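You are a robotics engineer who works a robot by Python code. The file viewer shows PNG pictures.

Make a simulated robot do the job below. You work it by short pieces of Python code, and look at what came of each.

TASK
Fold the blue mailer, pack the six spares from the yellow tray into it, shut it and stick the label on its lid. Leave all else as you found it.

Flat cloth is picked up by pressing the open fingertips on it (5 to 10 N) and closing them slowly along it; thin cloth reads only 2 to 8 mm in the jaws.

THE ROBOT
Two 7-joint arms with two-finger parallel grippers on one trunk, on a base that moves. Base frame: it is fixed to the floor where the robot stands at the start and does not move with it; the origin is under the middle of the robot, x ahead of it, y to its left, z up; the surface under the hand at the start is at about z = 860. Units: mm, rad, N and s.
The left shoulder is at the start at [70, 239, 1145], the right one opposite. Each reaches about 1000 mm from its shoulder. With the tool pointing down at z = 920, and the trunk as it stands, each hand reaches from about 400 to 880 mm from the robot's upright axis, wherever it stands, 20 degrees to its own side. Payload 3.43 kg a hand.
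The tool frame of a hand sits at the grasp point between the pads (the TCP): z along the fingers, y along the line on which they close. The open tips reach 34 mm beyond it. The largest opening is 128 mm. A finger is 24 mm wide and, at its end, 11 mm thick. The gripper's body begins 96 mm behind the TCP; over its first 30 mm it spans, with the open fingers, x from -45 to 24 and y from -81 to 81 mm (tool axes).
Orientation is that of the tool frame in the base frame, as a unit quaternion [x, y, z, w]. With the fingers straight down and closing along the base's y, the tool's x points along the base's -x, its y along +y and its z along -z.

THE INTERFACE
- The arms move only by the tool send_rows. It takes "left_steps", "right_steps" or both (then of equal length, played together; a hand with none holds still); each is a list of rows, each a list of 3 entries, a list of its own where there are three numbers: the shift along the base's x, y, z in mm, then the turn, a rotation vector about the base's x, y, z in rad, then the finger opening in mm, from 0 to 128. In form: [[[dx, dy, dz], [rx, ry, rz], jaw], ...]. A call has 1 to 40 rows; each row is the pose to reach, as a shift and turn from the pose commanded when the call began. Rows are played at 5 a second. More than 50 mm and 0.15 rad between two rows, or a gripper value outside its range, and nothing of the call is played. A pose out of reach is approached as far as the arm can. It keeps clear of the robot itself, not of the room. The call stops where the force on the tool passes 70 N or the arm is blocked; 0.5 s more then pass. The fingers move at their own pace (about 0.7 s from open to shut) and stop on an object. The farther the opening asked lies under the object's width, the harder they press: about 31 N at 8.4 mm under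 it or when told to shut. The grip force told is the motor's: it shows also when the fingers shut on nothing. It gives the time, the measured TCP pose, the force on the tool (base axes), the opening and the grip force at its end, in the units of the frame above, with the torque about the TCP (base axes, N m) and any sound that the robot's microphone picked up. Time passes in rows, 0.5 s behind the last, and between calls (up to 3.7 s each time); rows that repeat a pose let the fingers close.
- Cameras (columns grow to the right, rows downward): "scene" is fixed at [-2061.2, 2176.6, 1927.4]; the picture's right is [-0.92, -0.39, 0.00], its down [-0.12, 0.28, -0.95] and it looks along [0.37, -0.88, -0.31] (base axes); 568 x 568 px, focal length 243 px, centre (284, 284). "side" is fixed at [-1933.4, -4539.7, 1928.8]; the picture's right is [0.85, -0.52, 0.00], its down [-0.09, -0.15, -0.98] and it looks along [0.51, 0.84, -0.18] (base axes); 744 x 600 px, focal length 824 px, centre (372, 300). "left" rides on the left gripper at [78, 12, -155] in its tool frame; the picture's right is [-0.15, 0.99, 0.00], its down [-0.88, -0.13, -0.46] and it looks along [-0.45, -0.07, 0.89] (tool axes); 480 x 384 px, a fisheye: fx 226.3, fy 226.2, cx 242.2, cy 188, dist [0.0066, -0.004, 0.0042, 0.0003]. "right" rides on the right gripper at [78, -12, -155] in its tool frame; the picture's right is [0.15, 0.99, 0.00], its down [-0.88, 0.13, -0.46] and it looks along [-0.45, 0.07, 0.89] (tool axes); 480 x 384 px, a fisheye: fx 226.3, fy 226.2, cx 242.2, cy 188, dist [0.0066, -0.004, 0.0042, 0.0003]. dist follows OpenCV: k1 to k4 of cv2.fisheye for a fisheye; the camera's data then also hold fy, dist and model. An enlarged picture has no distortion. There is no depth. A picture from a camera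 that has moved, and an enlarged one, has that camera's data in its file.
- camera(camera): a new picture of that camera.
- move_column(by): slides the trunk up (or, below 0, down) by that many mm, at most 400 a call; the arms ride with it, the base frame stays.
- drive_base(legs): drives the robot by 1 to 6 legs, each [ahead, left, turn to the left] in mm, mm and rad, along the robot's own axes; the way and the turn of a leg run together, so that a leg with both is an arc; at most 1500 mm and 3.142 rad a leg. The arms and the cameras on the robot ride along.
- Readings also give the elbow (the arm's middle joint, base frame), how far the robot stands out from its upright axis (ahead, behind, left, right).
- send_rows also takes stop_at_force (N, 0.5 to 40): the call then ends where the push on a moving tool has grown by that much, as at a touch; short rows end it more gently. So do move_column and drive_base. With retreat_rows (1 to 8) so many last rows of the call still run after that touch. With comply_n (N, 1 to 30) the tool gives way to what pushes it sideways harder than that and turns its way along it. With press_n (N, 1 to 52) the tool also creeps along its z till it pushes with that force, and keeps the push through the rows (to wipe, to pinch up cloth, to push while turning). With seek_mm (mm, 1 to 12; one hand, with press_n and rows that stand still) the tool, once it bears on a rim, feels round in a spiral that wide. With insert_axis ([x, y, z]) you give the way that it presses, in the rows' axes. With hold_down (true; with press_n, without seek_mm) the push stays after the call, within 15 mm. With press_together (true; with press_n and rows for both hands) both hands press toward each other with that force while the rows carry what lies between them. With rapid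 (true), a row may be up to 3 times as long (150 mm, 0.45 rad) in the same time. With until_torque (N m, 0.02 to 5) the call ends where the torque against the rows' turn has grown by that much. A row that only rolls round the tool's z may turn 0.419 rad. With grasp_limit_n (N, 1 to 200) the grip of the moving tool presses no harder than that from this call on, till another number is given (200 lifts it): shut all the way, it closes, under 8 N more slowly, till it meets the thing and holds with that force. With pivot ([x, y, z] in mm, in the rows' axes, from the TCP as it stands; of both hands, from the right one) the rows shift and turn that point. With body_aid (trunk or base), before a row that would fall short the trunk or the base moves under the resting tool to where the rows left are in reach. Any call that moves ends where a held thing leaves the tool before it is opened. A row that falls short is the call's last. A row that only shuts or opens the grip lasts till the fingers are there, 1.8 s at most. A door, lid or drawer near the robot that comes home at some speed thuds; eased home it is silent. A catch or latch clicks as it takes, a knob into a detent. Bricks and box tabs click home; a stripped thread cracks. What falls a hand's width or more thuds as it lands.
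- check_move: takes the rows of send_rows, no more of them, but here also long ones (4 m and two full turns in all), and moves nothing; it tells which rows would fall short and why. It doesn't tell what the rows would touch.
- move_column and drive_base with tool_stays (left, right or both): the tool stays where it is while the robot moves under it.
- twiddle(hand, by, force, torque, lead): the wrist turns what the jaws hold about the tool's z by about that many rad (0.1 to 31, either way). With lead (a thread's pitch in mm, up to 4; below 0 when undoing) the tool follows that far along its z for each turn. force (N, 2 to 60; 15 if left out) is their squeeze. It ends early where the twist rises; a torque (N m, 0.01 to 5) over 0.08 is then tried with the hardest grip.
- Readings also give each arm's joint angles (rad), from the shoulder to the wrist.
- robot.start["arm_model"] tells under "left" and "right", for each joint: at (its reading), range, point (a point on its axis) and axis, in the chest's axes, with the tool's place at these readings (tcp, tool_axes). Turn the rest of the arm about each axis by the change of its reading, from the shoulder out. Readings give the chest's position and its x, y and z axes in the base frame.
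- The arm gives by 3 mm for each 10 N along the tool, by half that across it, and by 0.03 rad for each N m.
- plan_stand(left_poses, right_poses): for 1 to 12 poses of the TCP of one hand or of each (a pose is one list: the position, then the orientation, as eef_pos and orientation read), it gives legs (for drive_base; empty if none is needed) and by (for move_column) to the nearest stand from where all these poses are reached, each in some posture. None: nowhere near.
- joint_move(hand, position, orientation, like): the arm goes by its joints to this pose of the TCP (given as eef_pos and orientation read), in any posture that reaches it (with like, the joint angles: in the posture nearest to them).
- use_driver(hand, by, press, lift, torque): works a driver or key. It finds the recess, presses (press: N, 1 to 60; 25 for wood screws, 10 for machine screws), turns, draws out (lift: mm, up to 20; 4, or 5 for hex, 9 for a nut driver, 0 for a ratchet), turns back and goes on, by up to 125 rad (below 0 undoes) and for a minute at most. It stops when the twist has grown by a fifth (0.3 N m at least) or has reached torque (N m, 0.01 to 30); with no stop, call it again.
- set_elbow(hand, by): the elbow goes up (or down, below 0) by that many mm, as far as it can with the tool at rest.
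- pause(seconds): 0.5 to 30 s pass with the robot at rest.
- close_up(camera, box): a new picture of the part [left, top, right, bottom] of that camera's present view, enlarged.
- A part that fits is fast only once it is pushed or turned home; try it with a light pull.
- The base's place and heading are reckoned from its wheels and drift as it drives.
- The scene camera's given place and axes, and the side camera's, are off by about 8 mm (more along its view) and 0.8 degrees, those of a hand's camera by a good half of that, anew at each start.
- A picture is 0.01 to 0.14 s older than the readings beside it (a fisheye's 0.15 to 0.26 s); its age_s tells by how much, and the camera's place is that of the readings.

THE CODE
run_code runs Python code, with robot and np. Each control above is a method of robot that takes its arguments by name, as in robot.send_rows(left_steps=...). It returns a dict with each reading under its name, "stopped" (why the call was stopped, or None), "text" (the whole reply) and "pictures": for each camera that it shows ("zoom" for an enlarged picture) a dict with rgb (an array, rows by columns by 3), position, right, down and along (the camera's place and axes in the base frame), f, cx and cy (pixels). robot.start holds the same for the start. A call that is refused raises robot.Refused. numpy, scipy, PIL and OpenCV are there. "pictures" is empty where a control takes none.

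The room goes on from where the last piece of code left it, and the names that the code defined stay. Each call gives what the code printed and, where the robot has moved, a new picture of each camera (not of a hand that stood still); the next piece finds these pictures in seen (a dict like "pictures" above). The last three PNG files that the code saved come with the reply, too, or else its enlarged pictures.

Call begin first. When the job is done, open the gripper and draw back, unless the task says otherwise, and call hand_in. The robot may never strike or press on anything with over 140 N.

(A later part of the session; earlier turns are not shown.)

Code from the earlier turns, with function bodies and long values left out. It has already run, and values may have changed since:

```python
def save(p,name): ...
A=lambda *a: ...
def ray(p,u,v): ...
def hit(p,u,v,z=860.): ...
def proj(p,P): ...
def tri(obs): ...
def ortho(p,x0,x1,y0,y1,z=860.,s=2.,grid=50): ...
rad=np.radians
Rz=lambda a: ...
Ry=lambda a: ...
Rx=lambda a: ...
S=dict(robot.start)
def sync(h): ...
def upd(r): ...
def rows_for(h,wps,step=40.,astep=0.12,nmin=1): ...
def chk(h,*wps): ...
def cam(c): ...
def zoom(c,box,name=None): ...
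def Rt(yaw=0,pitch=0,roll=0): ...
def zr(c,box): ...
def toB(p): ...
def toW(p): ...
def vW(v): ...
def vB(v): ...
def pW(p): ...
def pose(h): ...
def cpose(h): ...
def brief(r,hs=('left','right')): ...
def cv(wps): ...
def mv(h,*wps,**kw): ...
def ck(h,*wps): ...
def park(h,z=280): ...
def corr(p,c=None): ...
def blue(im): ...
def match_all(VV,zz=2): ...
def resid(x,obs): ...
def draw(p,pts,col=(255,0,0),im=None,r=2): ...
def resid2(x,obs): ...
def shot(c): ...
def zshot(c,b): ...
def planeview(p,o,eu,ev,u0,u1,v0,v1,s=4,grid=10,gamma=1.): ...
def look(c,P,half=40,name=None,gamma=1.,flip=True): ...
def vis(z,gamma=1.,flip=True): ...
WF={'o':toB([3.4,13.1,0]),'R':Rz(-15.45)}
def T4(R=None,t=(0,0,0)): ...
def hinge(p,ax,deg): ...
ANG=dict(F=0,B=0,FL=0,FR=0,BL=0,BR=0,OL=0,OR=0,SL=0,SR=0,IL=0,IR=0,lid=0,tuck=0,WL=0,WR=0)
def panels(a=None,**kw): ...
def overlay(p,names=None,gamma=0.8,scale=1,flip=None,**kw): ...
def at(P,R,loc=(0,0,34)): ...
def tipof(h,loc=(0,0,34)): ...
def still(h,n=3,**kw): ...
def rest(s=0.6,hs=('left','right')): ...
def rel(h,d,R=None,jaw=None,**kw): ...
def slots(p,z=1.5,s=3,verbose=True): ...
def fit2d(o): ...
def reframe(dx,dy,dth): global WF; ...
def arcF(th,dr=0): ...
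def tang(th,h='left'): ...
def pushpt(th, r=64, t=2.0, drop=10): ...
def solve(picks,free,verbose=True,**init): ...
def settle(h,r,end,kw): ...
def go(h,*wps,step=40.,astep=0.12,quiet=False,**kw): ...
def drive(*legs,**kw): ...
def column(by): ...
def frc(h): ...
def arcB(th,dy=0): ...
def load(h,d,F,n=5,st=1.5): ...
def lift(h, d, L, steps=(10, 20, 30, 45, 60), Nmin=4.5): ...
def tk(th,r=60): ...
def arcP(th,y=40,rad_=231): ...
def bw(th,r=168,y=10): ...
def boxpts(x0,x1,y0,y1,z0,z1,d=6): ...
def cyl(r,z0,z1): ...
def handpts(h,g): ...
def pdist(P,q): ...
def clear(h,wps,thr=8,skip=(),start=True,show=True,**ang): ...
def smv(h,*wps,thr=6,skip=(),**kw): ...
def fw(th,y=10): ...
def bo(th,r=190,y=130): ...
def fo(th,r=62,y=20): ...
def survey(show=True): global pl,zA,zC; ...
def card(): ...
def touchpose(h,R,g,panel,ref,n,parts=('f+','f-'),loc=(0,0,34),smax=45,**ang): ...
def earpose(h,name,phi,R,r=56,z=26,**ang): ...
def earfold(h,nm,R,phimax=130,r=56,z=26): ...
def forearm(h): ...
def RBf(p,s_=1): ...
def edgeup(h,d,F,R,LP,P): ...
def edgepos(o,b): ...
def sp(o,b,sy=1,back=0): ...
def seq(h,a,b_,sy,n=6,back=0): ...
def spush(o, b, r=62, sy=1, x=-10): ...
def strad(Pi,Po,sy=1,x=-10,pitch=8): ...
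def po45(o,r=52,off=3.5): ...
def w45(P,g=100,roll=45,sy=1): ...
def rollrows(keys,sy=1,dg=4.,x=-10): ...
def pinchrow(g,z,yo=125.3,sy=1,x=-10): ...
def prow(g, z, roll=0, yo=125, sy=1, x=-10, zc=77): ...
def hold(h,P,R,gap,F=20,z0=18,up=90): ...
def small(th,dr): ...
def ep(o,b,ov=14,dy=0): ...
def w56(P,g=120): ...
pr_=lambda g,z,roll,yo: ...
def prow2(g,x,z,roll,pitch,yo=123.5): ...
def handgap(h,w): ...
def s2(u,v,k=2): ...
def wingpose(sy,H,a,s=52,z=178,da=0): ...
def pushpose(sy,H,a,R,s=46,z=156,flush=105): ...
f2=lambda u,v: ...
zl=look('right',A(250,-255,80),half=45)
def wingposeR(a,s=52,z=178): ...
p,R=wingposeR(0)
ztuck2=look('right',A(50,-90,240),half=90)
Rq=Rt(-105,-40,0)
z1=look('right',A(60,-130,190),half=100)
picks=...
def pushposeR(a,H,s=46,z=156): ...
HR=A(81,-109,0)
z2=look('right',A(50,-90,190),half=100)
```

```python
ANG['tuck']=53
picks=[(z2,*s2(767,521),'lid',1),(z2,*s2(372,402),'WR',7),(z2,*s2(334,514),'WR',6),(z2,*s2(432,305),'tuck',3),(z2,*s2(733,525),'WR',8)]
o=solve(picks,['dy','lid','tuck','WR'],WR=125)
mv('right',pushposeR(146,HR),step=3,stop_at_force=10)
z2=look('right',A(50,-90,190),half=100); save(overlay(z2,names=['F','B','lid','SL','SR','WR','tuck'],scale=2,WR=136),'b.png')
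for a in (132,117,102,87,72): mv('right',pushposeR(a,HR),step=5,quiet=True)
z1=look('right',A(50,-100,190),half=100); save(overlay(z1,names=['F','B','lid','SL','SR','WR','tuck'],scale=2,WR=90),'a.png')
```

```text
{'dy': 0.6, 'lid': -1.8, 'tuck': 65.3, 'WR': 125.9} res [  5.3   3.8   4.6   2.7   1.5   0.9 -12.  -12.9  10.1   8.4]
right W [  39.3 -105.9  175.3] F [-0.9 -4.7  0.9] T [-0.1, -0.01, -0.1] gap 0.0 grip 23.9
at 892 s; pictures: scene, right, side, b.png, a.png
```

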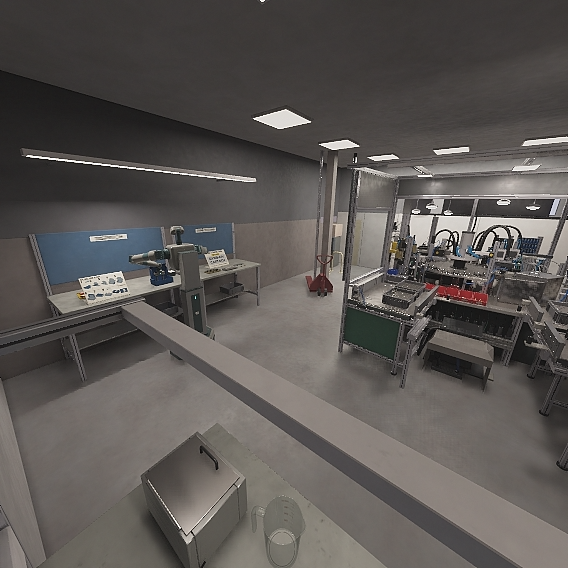

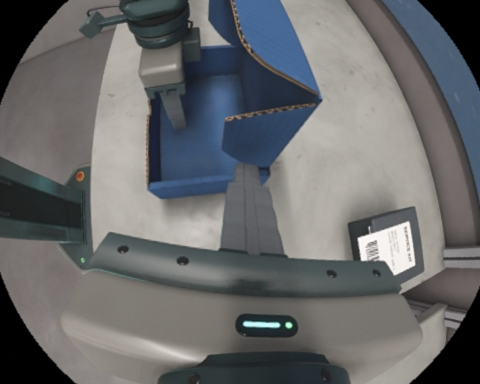

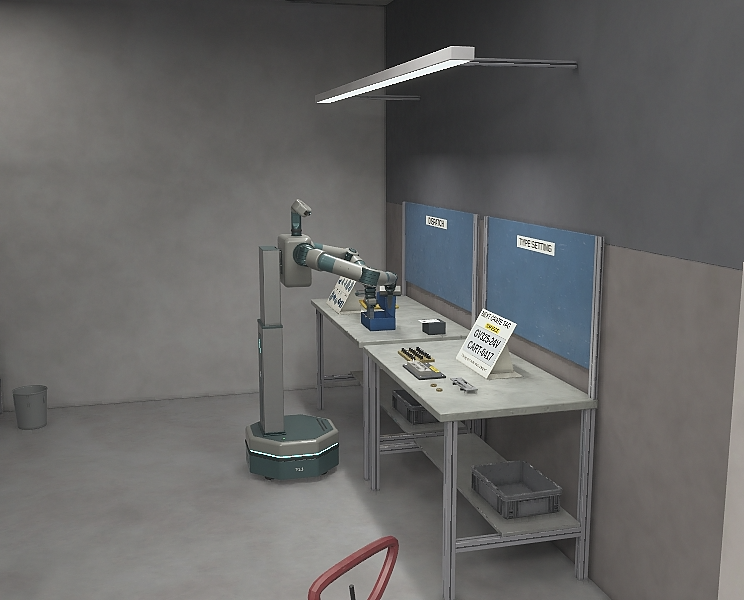

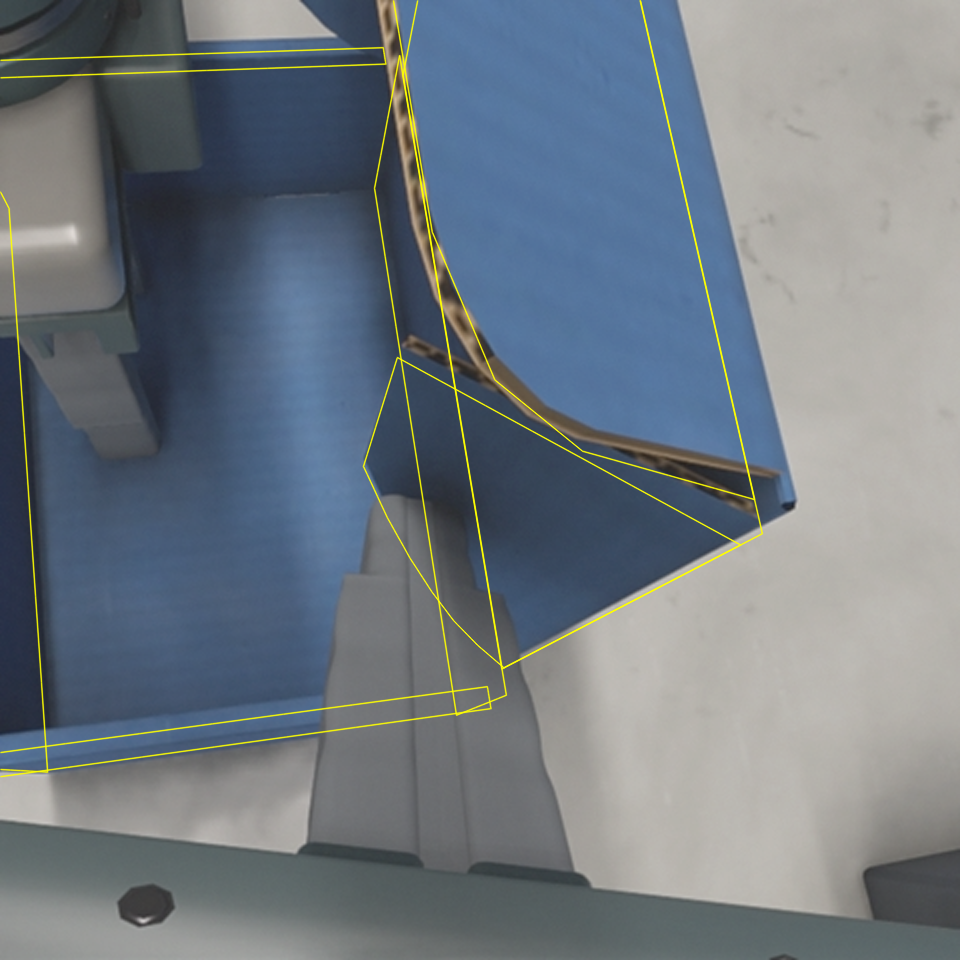

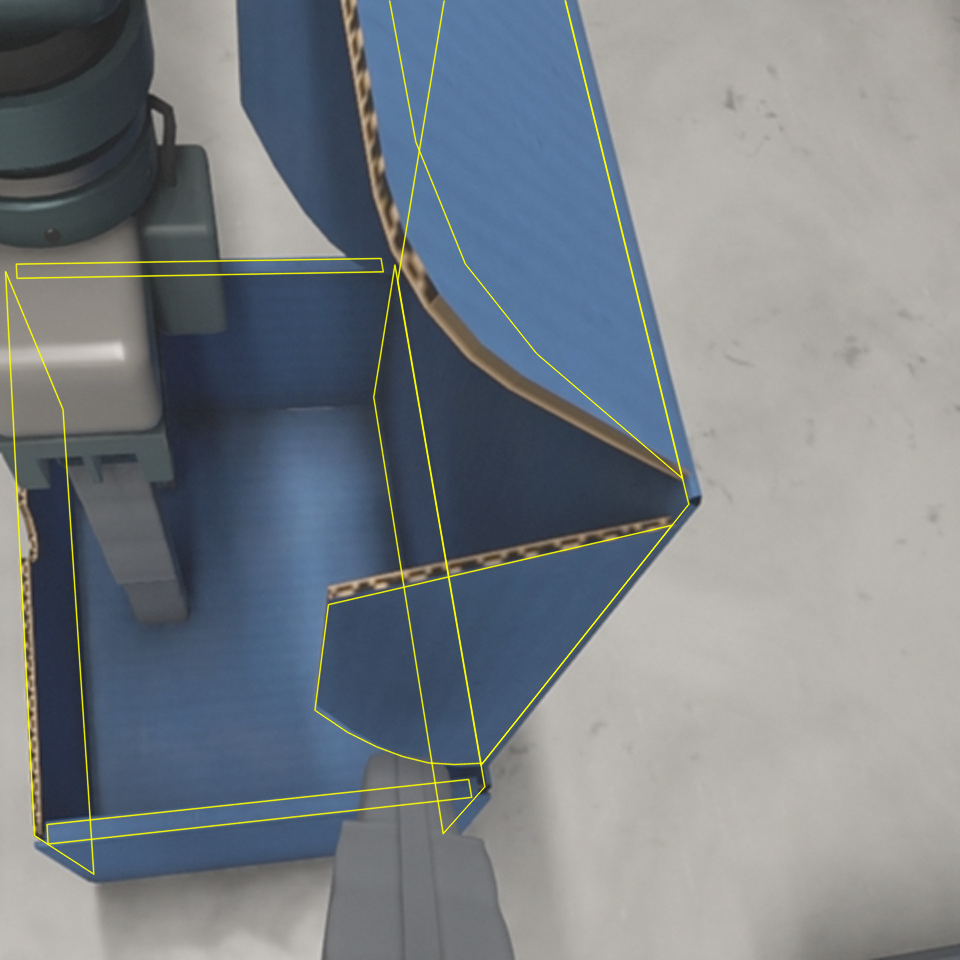

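```python
ANG.update(WR=91,tuck=62,lid=0)
dq=Rq.apply([0,0,1])
def lidback(b,r=100,extra=0):
    s=66+11*np.cos(rad(b))+18.7*abs(np.sin(rad(b)))+extra
    C=A(81+r*np.sin(rad(b))-s*np.cos(rad(b)),-109,77+r*np.cos(rad(b))+s*np.sin(rad(b)))
    return at(C+25*dq,Rq),Rq
p0,_=lidback(0,extra=10)
print(p0, clear('right',[(p0+A(0,-45,10),Rq),(p0,Rq)],thr=8))
mv('right',(p0+A(0,-45,10),Rq),(p0,Rq),step=8,stop_at_force=4)
for b in (0,10,20,30,40,50):
    r=mv('right',lidback(b),step=5,stop_at_force=8)
    if r['stopped']: break
```

```text
clear right {'f+/WR': (7.1, 1)}
[  -7.5 -114.6  183.9] {('f+', 'WR'): (7.1, 1)}
right W [  -7.7 -115.5  183.4] F [ 0.   0.3 -0.1] T [0.0, 0.0, 0.01] gap 0.0 grip 24.2
right W [   1.  -116.2  184.3] F [-0.6  0.6  0. ] T [0.02, -0.02, 0.03] gap 0.0 grip 24.5
right W [  18.  -115.7  196.8] F [-0.1  0.1  0.1] T [-0.02, 0.03, 0.01] gap 0.0 grip 23.6
right W [  36.5 -113.7  206.2] F [-1.5  0.6 -0.5] T [-0.02, 0.07, -0.01] gap 0.0 grip 24.4
right W [  55.9 -113.7  212. ] F [-2.3  0.3 -0.6] T [-0.02, 0.08, -0.03] gap 0.0 grip 24.2
right W [  76.5 -113.7  218.2] F [-2.2 -0.4  1.1] T [0.01, 0.03, 0.0] gap 0.0 grip 24.0
right W [ 100.9 -113.2  214.9] F [-0.9  0.   0.1] T [-0.0, -0.02, 0.02] gap 0.0 grip 24.7
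at 904 s; pictures: scene, right, side
```

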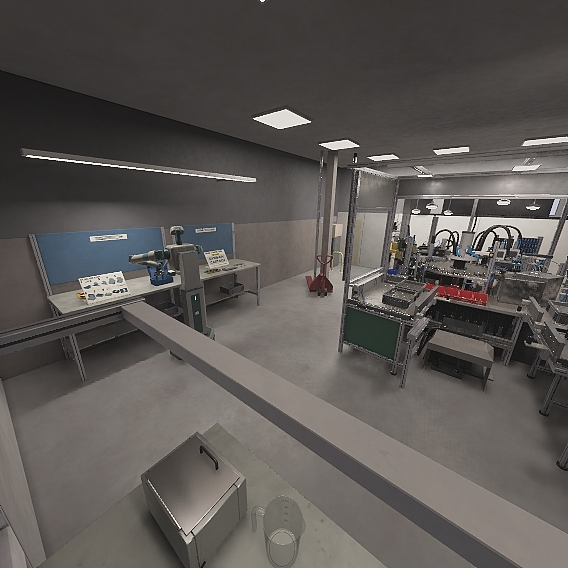

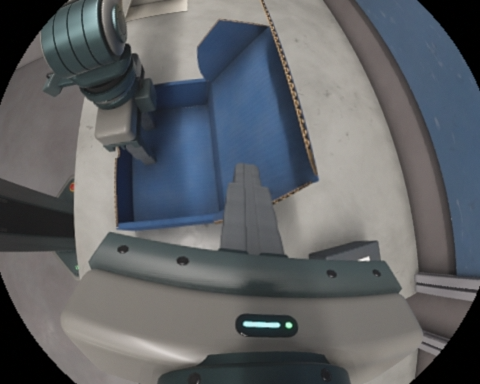

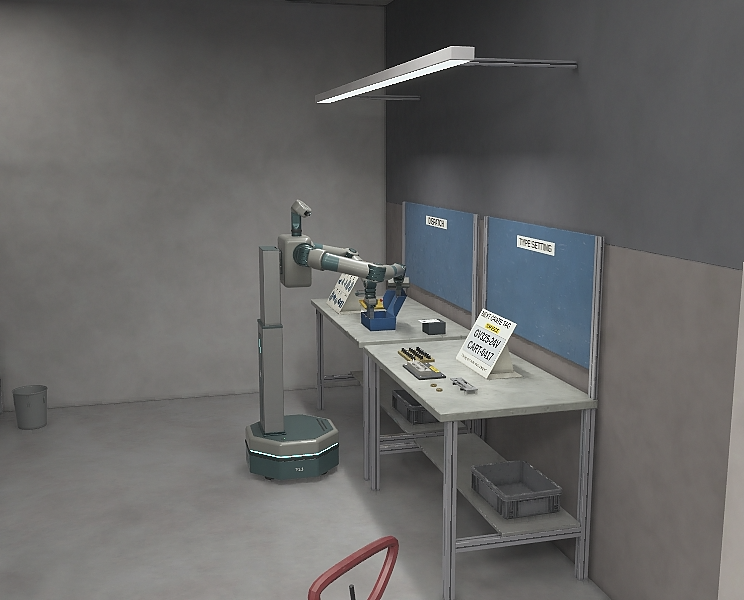

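```python
mv('right',lidback(57),step=5,stop_at_force=8)
for b in (47,37,27,17): mv('right',lidback(b),step=6,quiet=True)
mv('right',(lidback(17)[0]+A(-10,-50,20),Rq),quiet=True)
z1=look('right',A(80,-60,150),half=120); save(overlay(z1,names=['F','B','lid','SL','SR','WR','WL','tuck'],scale=2,lid=-28),'a.png')
```

```text
right W [ 115.3 -114.7  211.1] F [-0.8 -0.3  0.6] T [-0.02, 0.0, 0.01] gap 0.0 grip 24.3
at 912 s; pictures: scene, right, side, a.png
```

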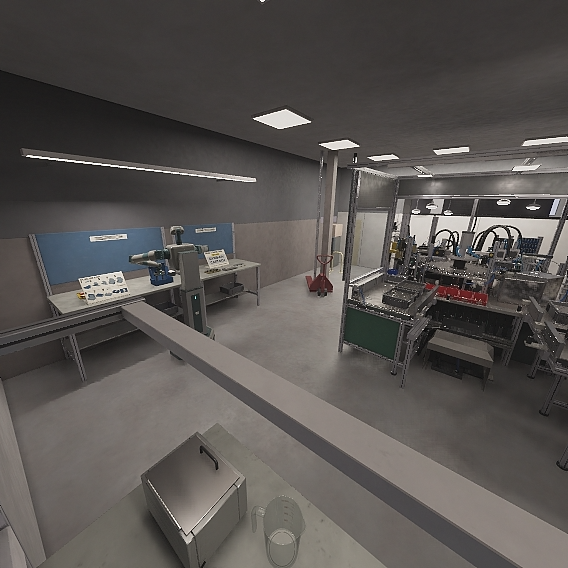

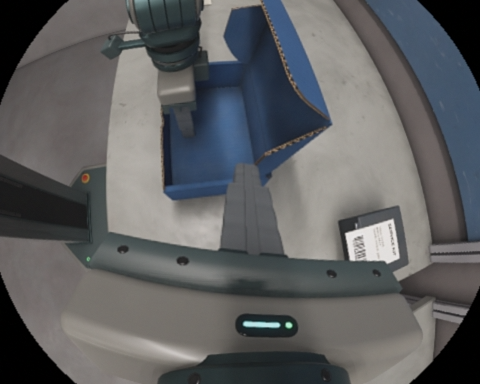

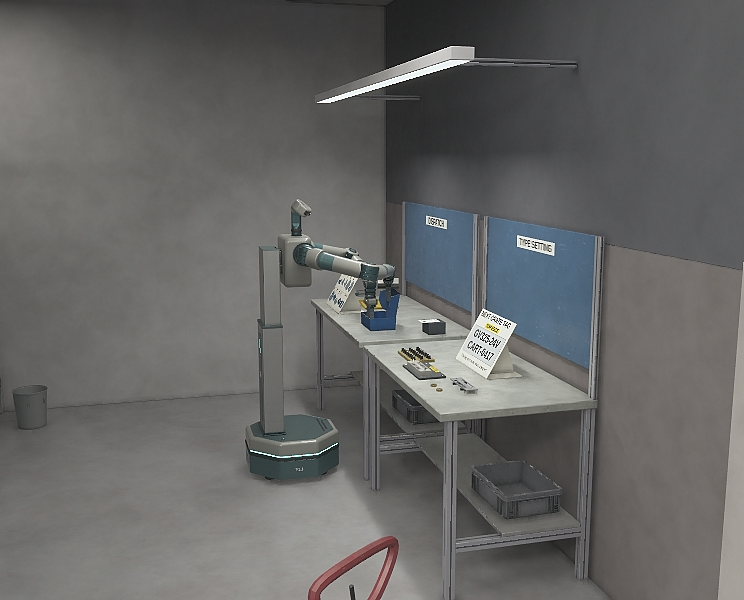

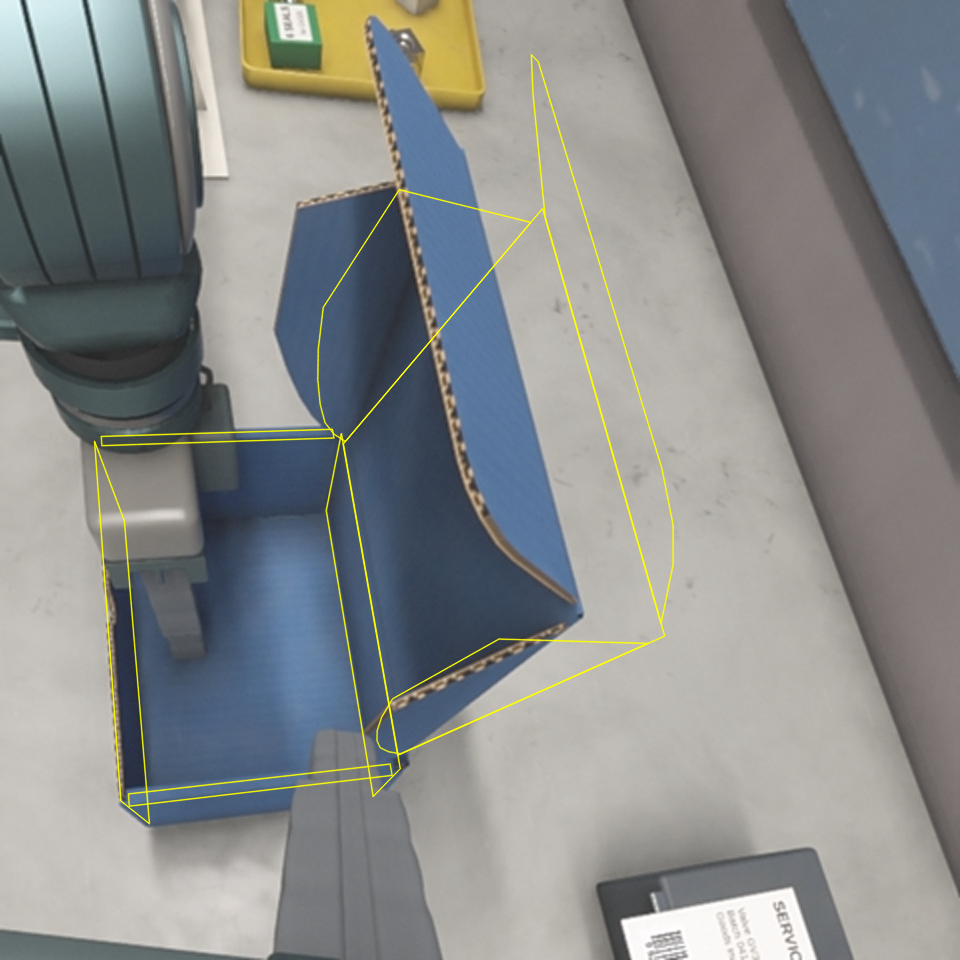

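```python
picks=[(z1,*s2(581,614),'lid',1),(z1,*s2(392,706),'WR',7),(z1,*s2(298,208),'WL',7),(z1,*s2(276,331),'WL',6),(z1,*s2(463,151),'lid',2),(z1,*s2(122,803),'OR',1),(z1,*s2(484,514),'tuck',2)]
o=solve(picks,['dx','dy','lid','tuck','WR','WL'])
ANG['lid']=o['lid']
p0,_=lidback(-o['lid'],extra=12)
mv('right',(p0+A(0,-45,10),Rq),(p0,Rq),step=8,stop_at_force=4,quiet=True)
for b in (15,25,35,45,55,65,73,80):
    r=mv('right',lidback(b,extra=-2),step=6,stop_at_force=8)
    if r['stopped']: break
z2=look('right',A(130,-60,130),half=120); save(overlay(z2,names=['F','B','lid','SL','SR','WR','WL','tuck'],scale=2,lid=-75),'b.png')
```

```text
{'dx': 1.7, 'dy': 2.8, 'lid': -9.3, 'tuck': 61.2, 'WR': 71.8, 'WL': 96.6} res [-1.   0.2  1.2 -0.6  0.8 -1.1 -1.9  1.5 -1.1  0.1  1.1 -0.9  0.5  0.7]
right W [  26.6 -114.1  201.2] F [ 0.1 -0.8 -0.1] T [0.0, 0.0, -0.03] gap 0.0 grip 24.1
right W [  50.  -115.6  209.8] F [-0.6  0.7  0.4] T [0.02, -0.04, -0.03] gap 0.0 grip 24.4
right W [  68.4 -114.1  215.8] F [-1.3 -1.3 -0.2] T [-0.0, 0.04, -0.04] gap 0.0 grip 24.1
right W [  88.9 -114.3  214.2] F [-1.2 -1.3  0.2] T [-0.05, 0.02, -0.01] gap 0.0 grip 24.5
right W [ 111.5 -114.5  214.3] F [-1.1 -0.1  1.3] T [-0.04, -0.0, 0.0] gap 0.0 grip 24.5
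right W [ 134.5 -115.2  204.4] F [-0.5  0.4  2.5] T [-0.03, 0.0, -0.02] gap 0.0 grip 24.7
right W [ 150.2 -112.6  195.7] F [-0.8 -0.2  1.7] T [-0.04, -0.0, 0.01] gap 0.0 grip 24.0
right W [ 162.3 -114.6  185.5] F [-0.5  1.3  3.8] T [-0.01, 0.05, 0.09] gap 0.0 grip 23.9
at 926 s; pictures: scene, right, side, b.png
```

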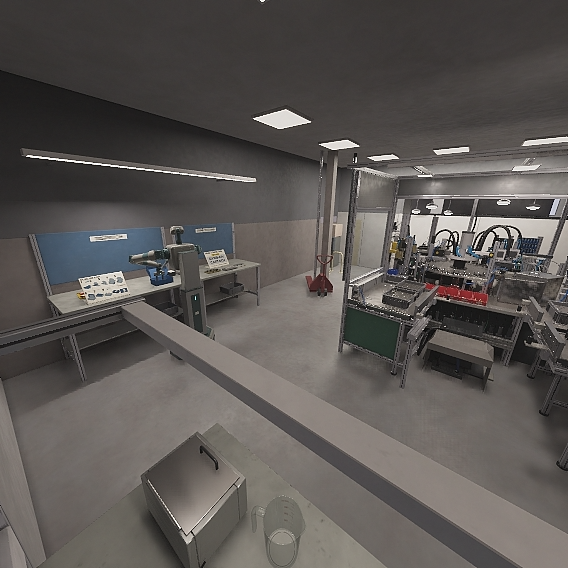

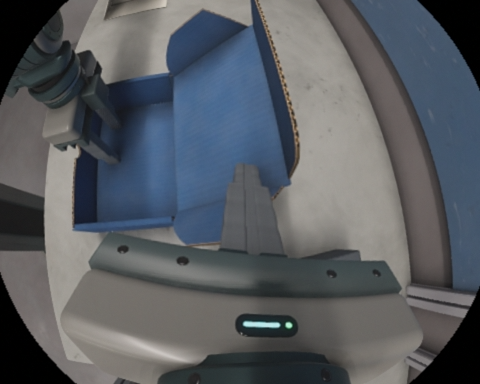

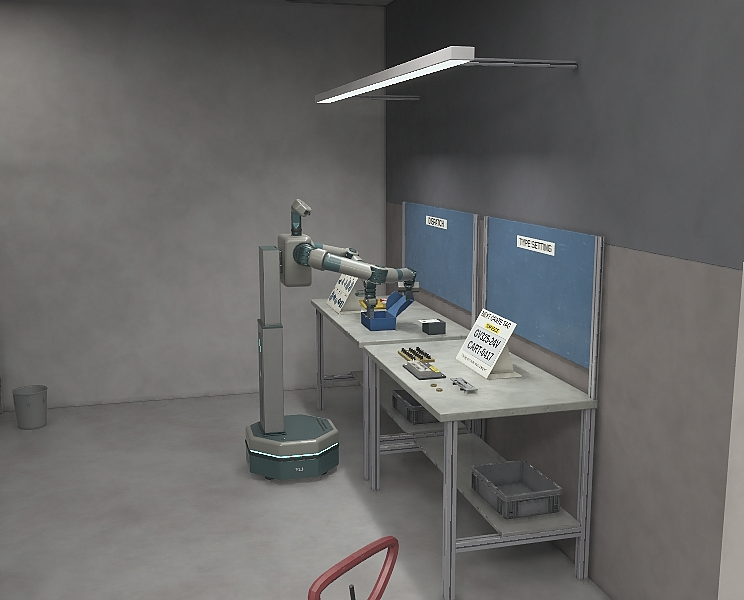

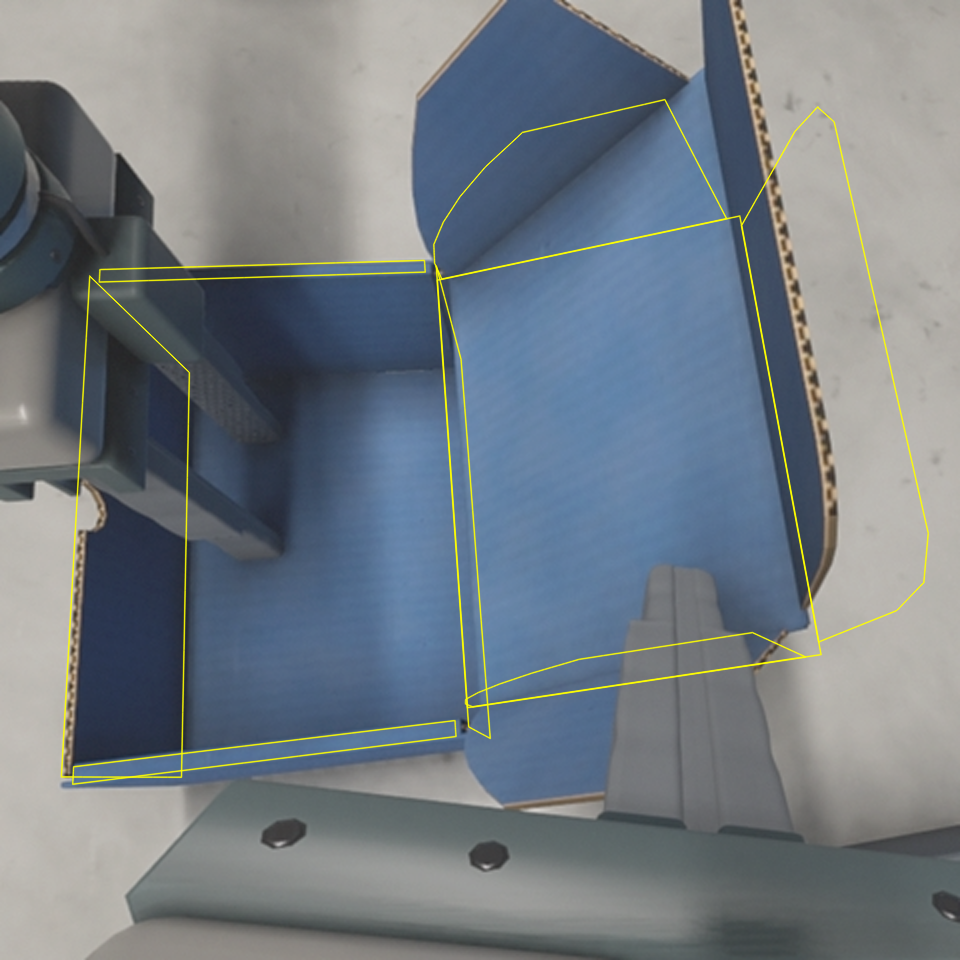

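```python
for b in (70,60,50,40,30,20): mv('right',lidback(b,extra=4),step=7,quiet=True)
mv('right',(lidback(20)[0]+A(-10,-50,30),Rq),quiet=True)
z1=look('right',A(80,-60,150),half=120); save(overlay(z1,names=['F','B','lid','SL','SR','WR','WL','tuck'],scale=2,lid=-18,WR=55),'a.png')
```

```text
at 935 s; pictures: scene, right, side, a.png
```

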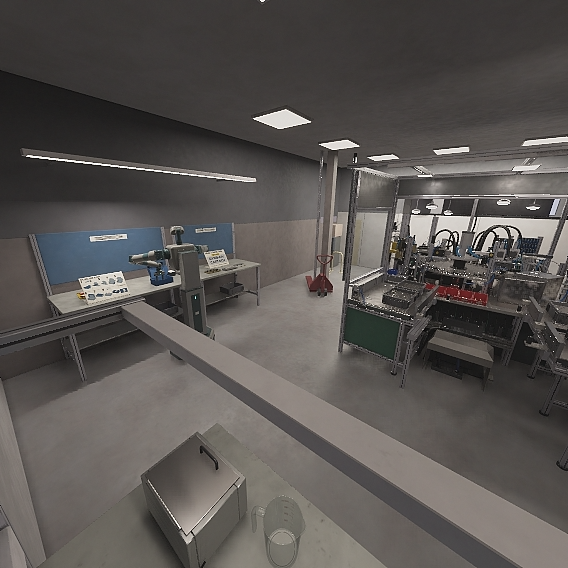

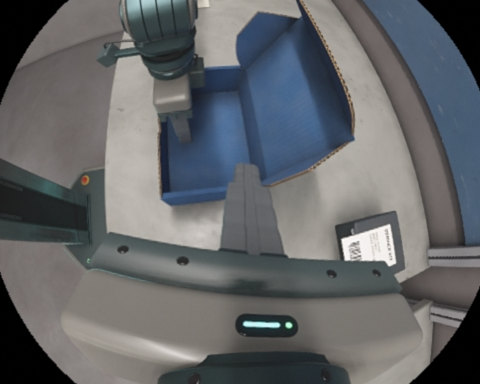

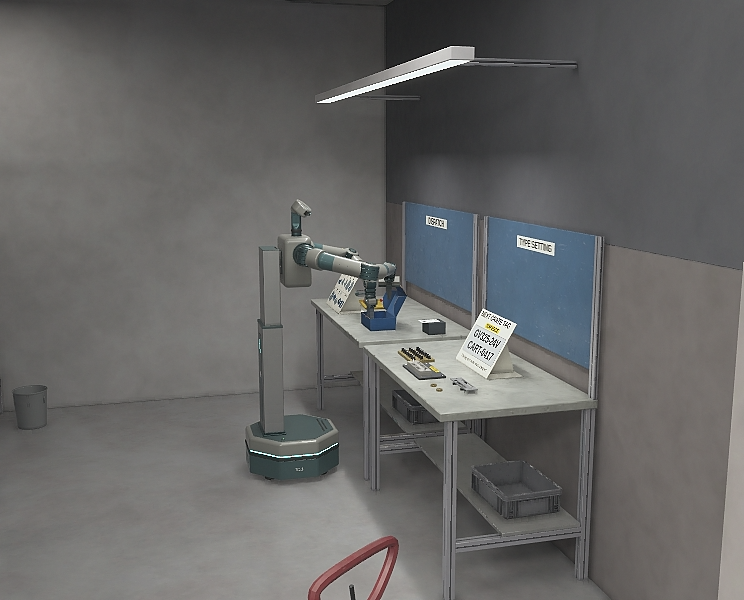

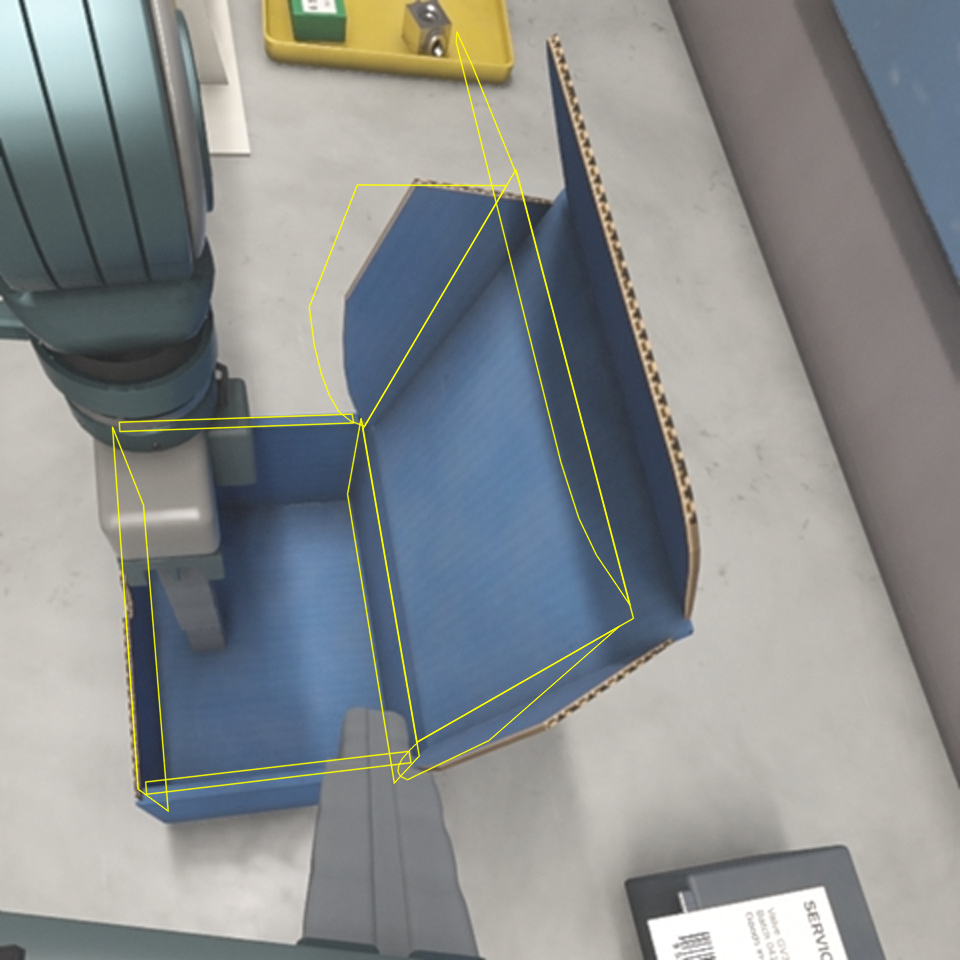

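```python
picks=[(z1,*s2(691,630),'lid',1),(z1,*s2(549,724),'WR',7),(z1,*s2(440,768),'WR',6),(z1,*s2(417,183),'WL',7),(z1,*s2(347,299),'WL',6),(z1,*s2(566,190),'lid',2),(z1,*s2(137,803),'OR',1),(z1,*s2(693,522),'tuck',2),(z1,*s2(166,823),'OR',0)]
o=solve(picks,['dx','dy','lid','tuck','WR','WL'],lid=-30,WR=60)
ANG.update(lid=o['lid'],WR=o['WR'],tuck=o['tuck'])
def pushR2(a,tilt,s=46,r=80,H=A(81,-109.5,77)):
    T=Ry(tilt)
    d=Rz(-a).apply([0,-1,0]); n=Rz(-a).apply([1,0,0])
    P=H+T.apply(d*s+n*(1.5+11*abs(np.sin(rad(a-105))))+A(0,0,r))
    R=Ry(tilt*0.5)*Rq
    return at(P,R,loc=(12,0,34)),R
tl=-o['lid']+2
print(pushR2(35,tl)[0], Ry(tl).apply([0,0,1]))
print(clear('right',[(A(70,-215,230),Rq),pushR2(35,tl)],thr=8))
ck('right',(A(70,-215,230),Rq),pushR2(35,tl),pushR2(90,tl),pushR2(140,tl))
```

```text
{'dx': 3.6, 'dy': -2.3, 'lid': -27.5, 'tuck': 59.1, 'WR': 60.2, 'WL': 91.4} res [-4.5  0.2  0.1  0.4  0.4 -0.7  0.3  0.6 -1.2 -0.5 -1.8  5.7  4.4 -2.6  0.1  0.4  3.2 -2.3]
[ 102.8 -184.   174.6] [0.5 0.  0.9]
clear right {}
{}
every row is in reach
at 935 s; pictures: scene, side
```

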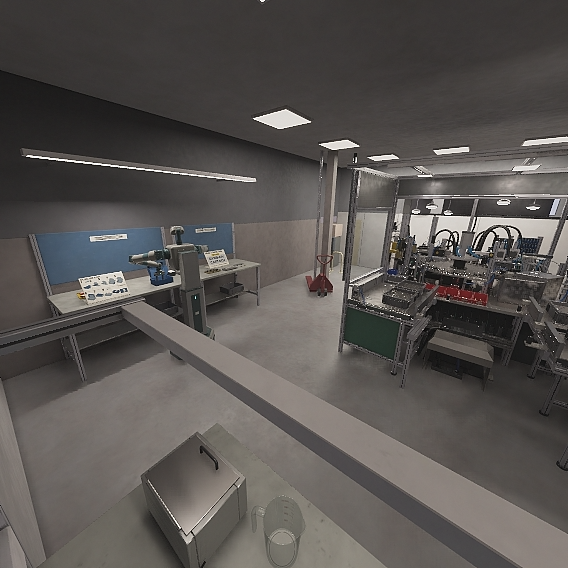

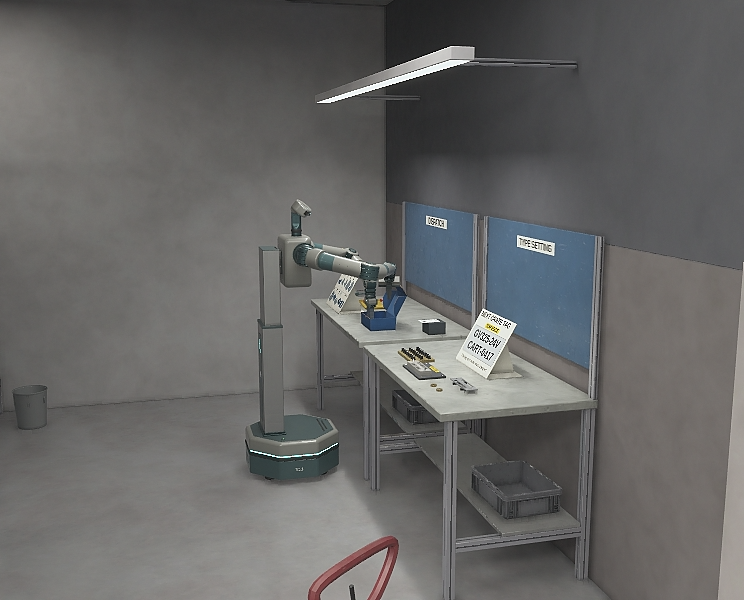

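```python
smv('right',(A(70,-215,230),Rq),pushR2(35,tl))
for a in (55,70,85,100,115,128,140):
    r=mv('right',pushR2(a,tl),step=5,stop_at_force=10)
    if r['stopped']: break
z2=look('right',A(100,-90,170),half=100); save(overlay(z2,names=['F','B','lid','SL','SR','WR','tuck'],scale=2,WR=132,lid=-30),'b.png')
for a in (128,115,100,85,70): mv('right',pushR2(a,tl),step=5,quiet=True)
z1=look('right',A(100,-100,170),half=100); save(overlay(z1,names=['F','B','lid','SL','SR','WR','tuck'],scale=2,WR=90,lid=-28),'a.png')
```

```text
right W [  89.6 -172.9  183.9] F [-0.5 -0.1  0. ] T [0.01, 0.01, 0.0] gap 0.0 grip 24.2
right W [  82.7 -163.8  187.2] F [ 0.3 -0.  -0.7] T [-0.03, -0.05, 0.01] gap 0.0 grip 24.0
right W [  78.9 -149.4  188.8] F [ 0.6  0.9 -0.2] T [-0.02, 0.04, -0.02] gap 0.0 grip 24.3
right W [  76.9 -132.6  187.8] F [-1.2 -0.1  0.2] T [0.02, 0.05, 0.01] gap 0.0 grip 23.9
right W [  79.3 -123.6  188. ] F [-1.1 -1.6  0.6] T [-0.05, 0.05, -0.03] gap 0.0 grip 23.4
right W [  82.2 -115.2  186. ] F [-0.  -2.8  0.6] T [-0.05, -0.0, -0.05] gap 0.0 grip 23.8
right W [  85.8 -110.2  184.7] F [ 0.7 -4.7  0.4] T [-0.05, 0.01, -0.02] gap 0.0 grip 24.3
at 949 s; pictures: scene, right, side, b.png, a.png
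```

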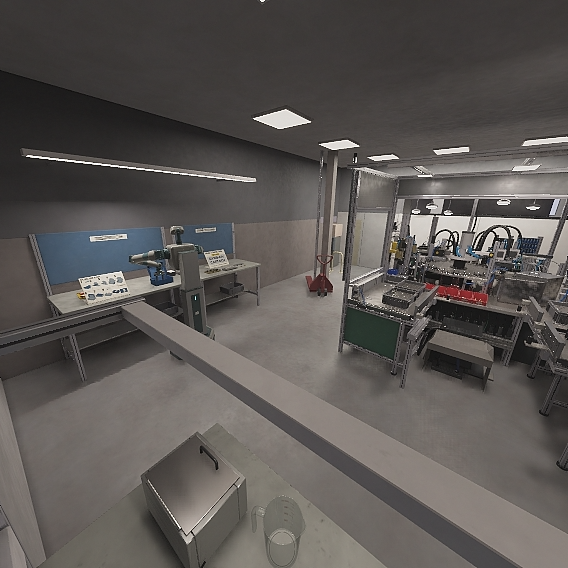

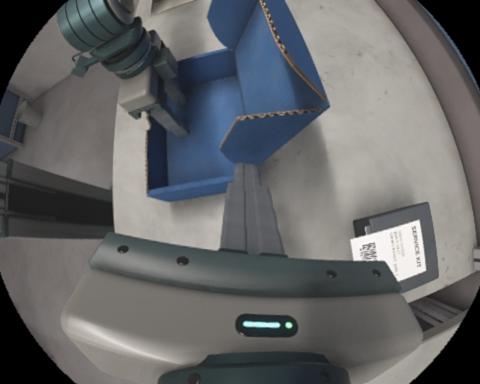

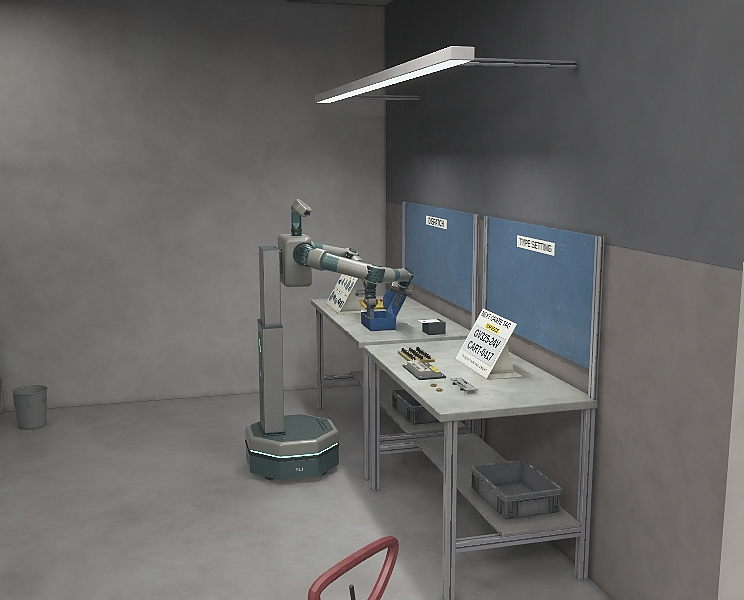

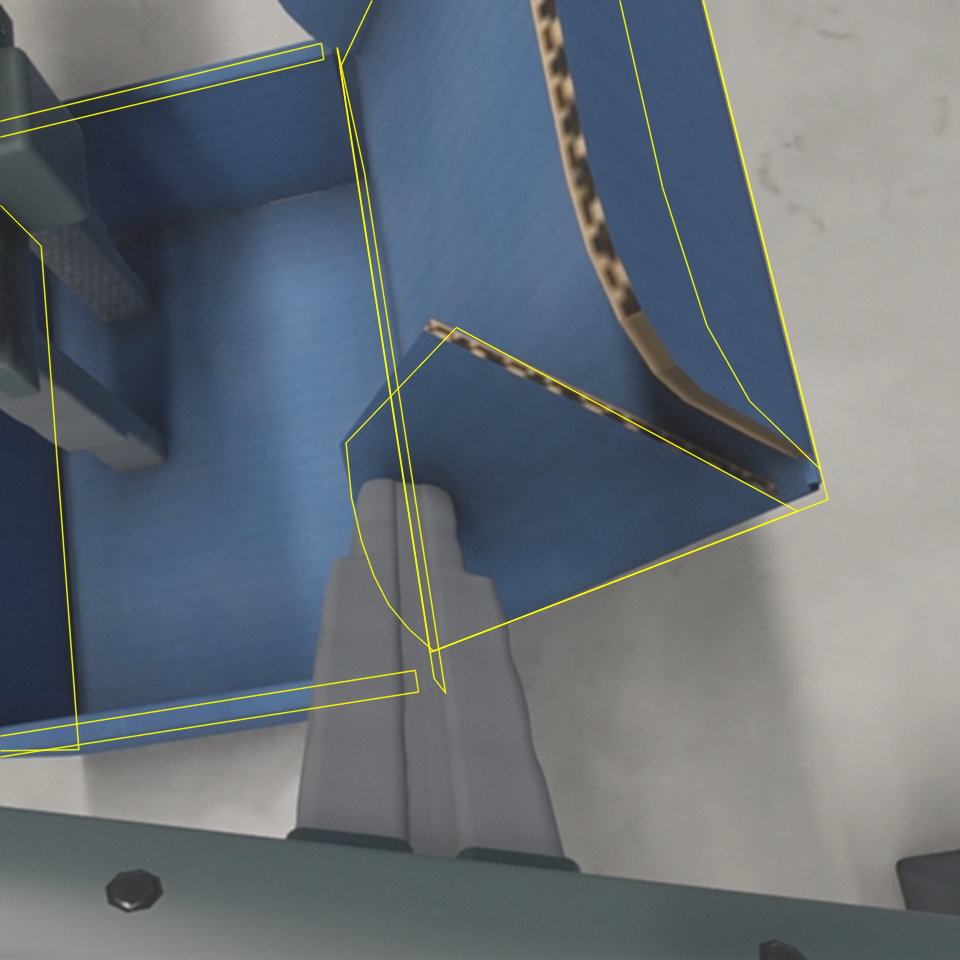

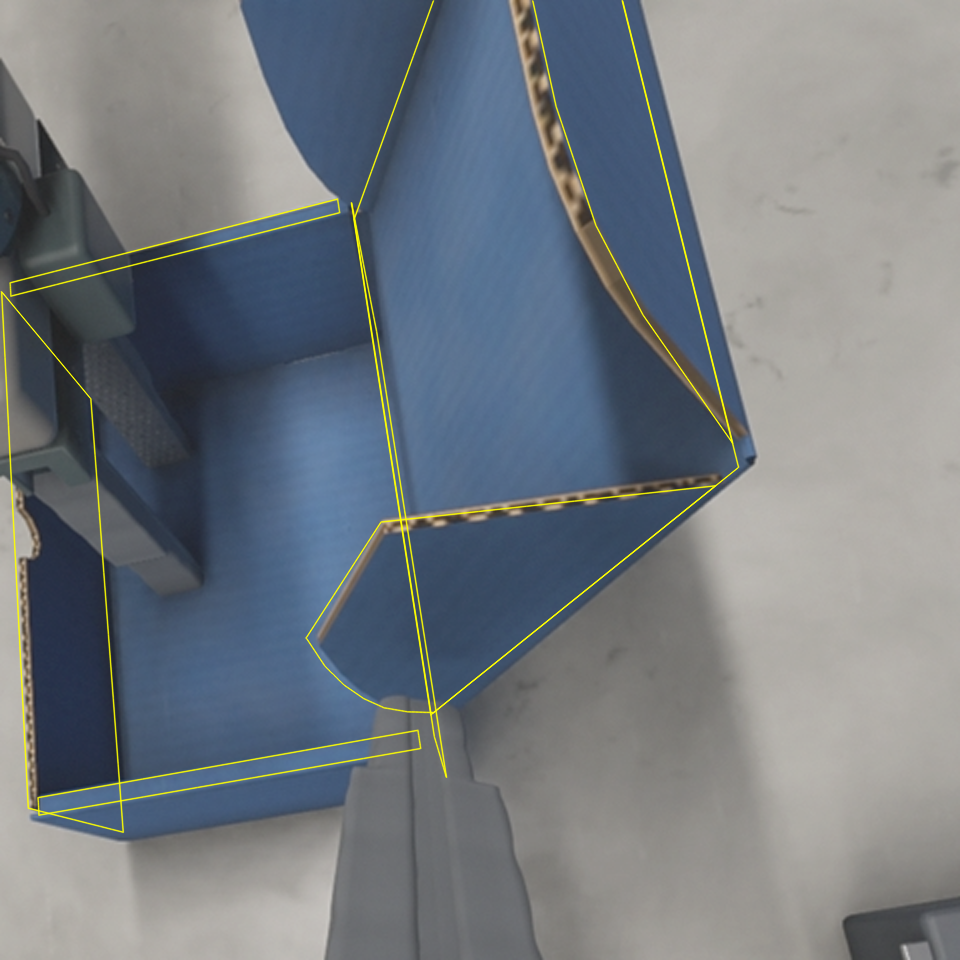

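```python
for a in (90,110,128,138,145): mv('right',pushR2(a,tl),step=5,stop_at_force=10,quiet=True)
for a in (132,118,103,88,70): mv('right',pushR2(a,tl),step=5,quiet=True)
z1=look('right',A(100,-100,170),half=100); save(overlay(z1,names=['F','B','lid','SL','SR','WR','tuck'],scale=2,WR=90,lid=-28),'a.png')
ANG.update(WR=90,lid=-28,tuck=60)
p,R=cpose('right'); smv('right',(p+A(-10,-60,40),R),skip=('WR',))
smv('right',(A(20,-270,260),Rt(-60,-10,0),60),(A(-20,-290,260),Rt(0,10,0),60))
sync('left'); rel('left',[0,0,10],step=4,quiet=True)
smv('left',(A(-40,42,200),Rt(0,0,0),100),(A(0,200,330),Rt(30,10,0),128))
print(forearm('left'), pose('left')[0], S['left_elbow'] is not None and toW(S['left_elbow']))
```

```text
304 [ -1.9 201.5 330.5] [-186.2  487.6  583.7]
at 969 s; pictures: scene, right, left, side, a.png
```

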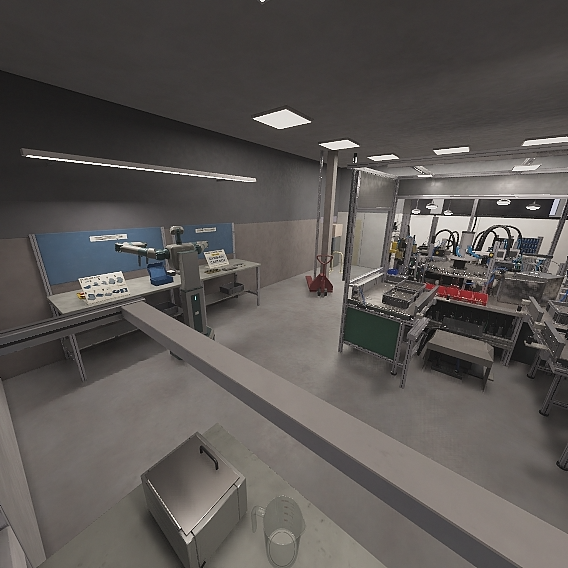

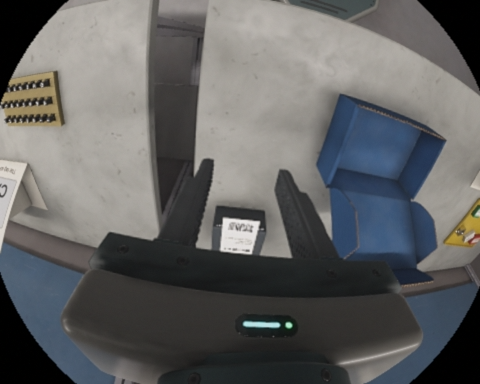

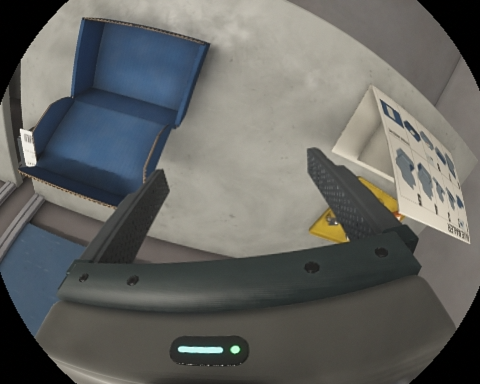

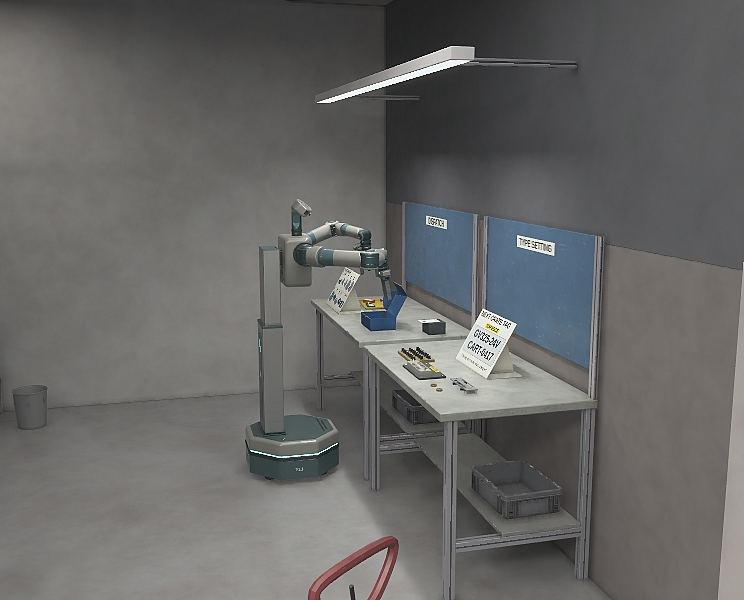

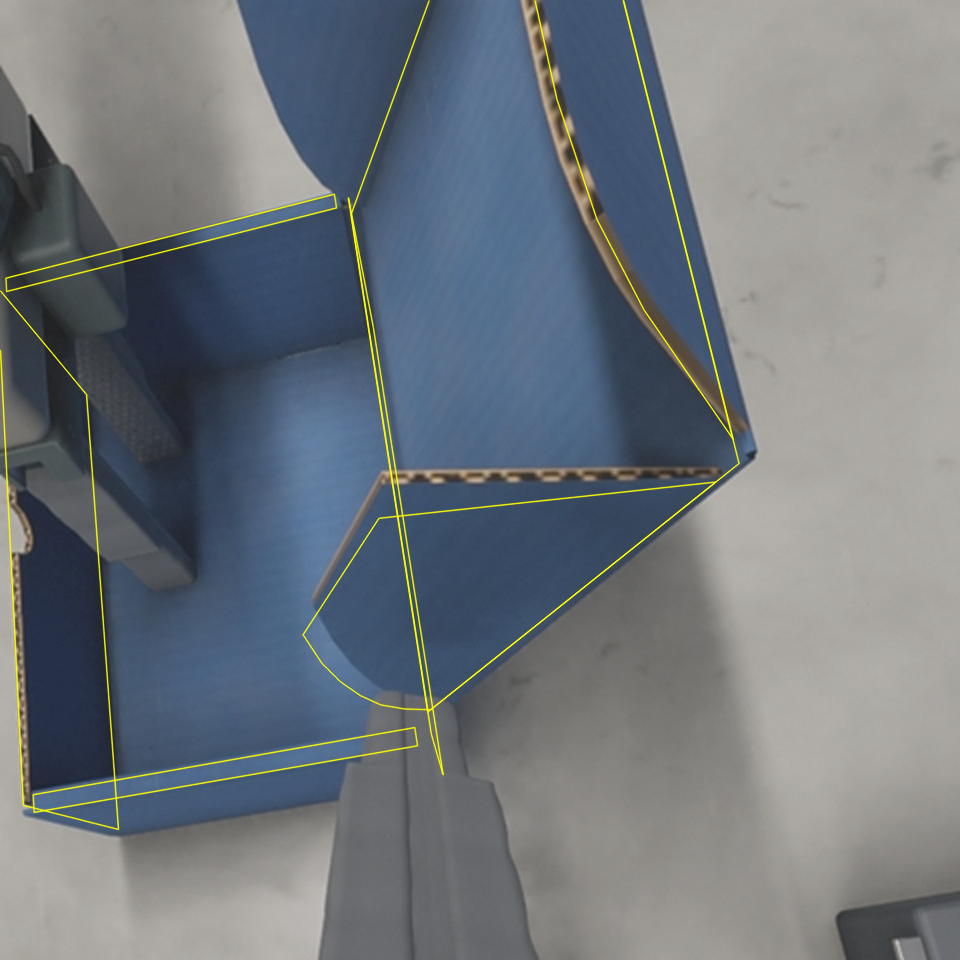

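```python
ANG.update(WR=96)
smv('right',(A(-100,-470,340),Rt(-10,10,0),60))
smv('left',(A(0,200,370),Rt(30,10,0),128))
print(S['robot x, y, heading'], S['stands out'], np.degrees(WF['R'].as_rotvec()[2]))
drive([0,240,0],[140,0,0])
print(pose('left')[0],pose('right')[0],forearm('left'))
```

```text
[164.3, -66.9, -0.275] [621.0, 299.0, 593.0, 730.0] -16.35162254125291
chest [-421.8  203.   495.7] [364.1, 124.4, -0.29] None
[141.9 439.7 370.7] [  37.5 -232.7  338.4] 293
at 976 s; pictures: scene, right, left, side
```

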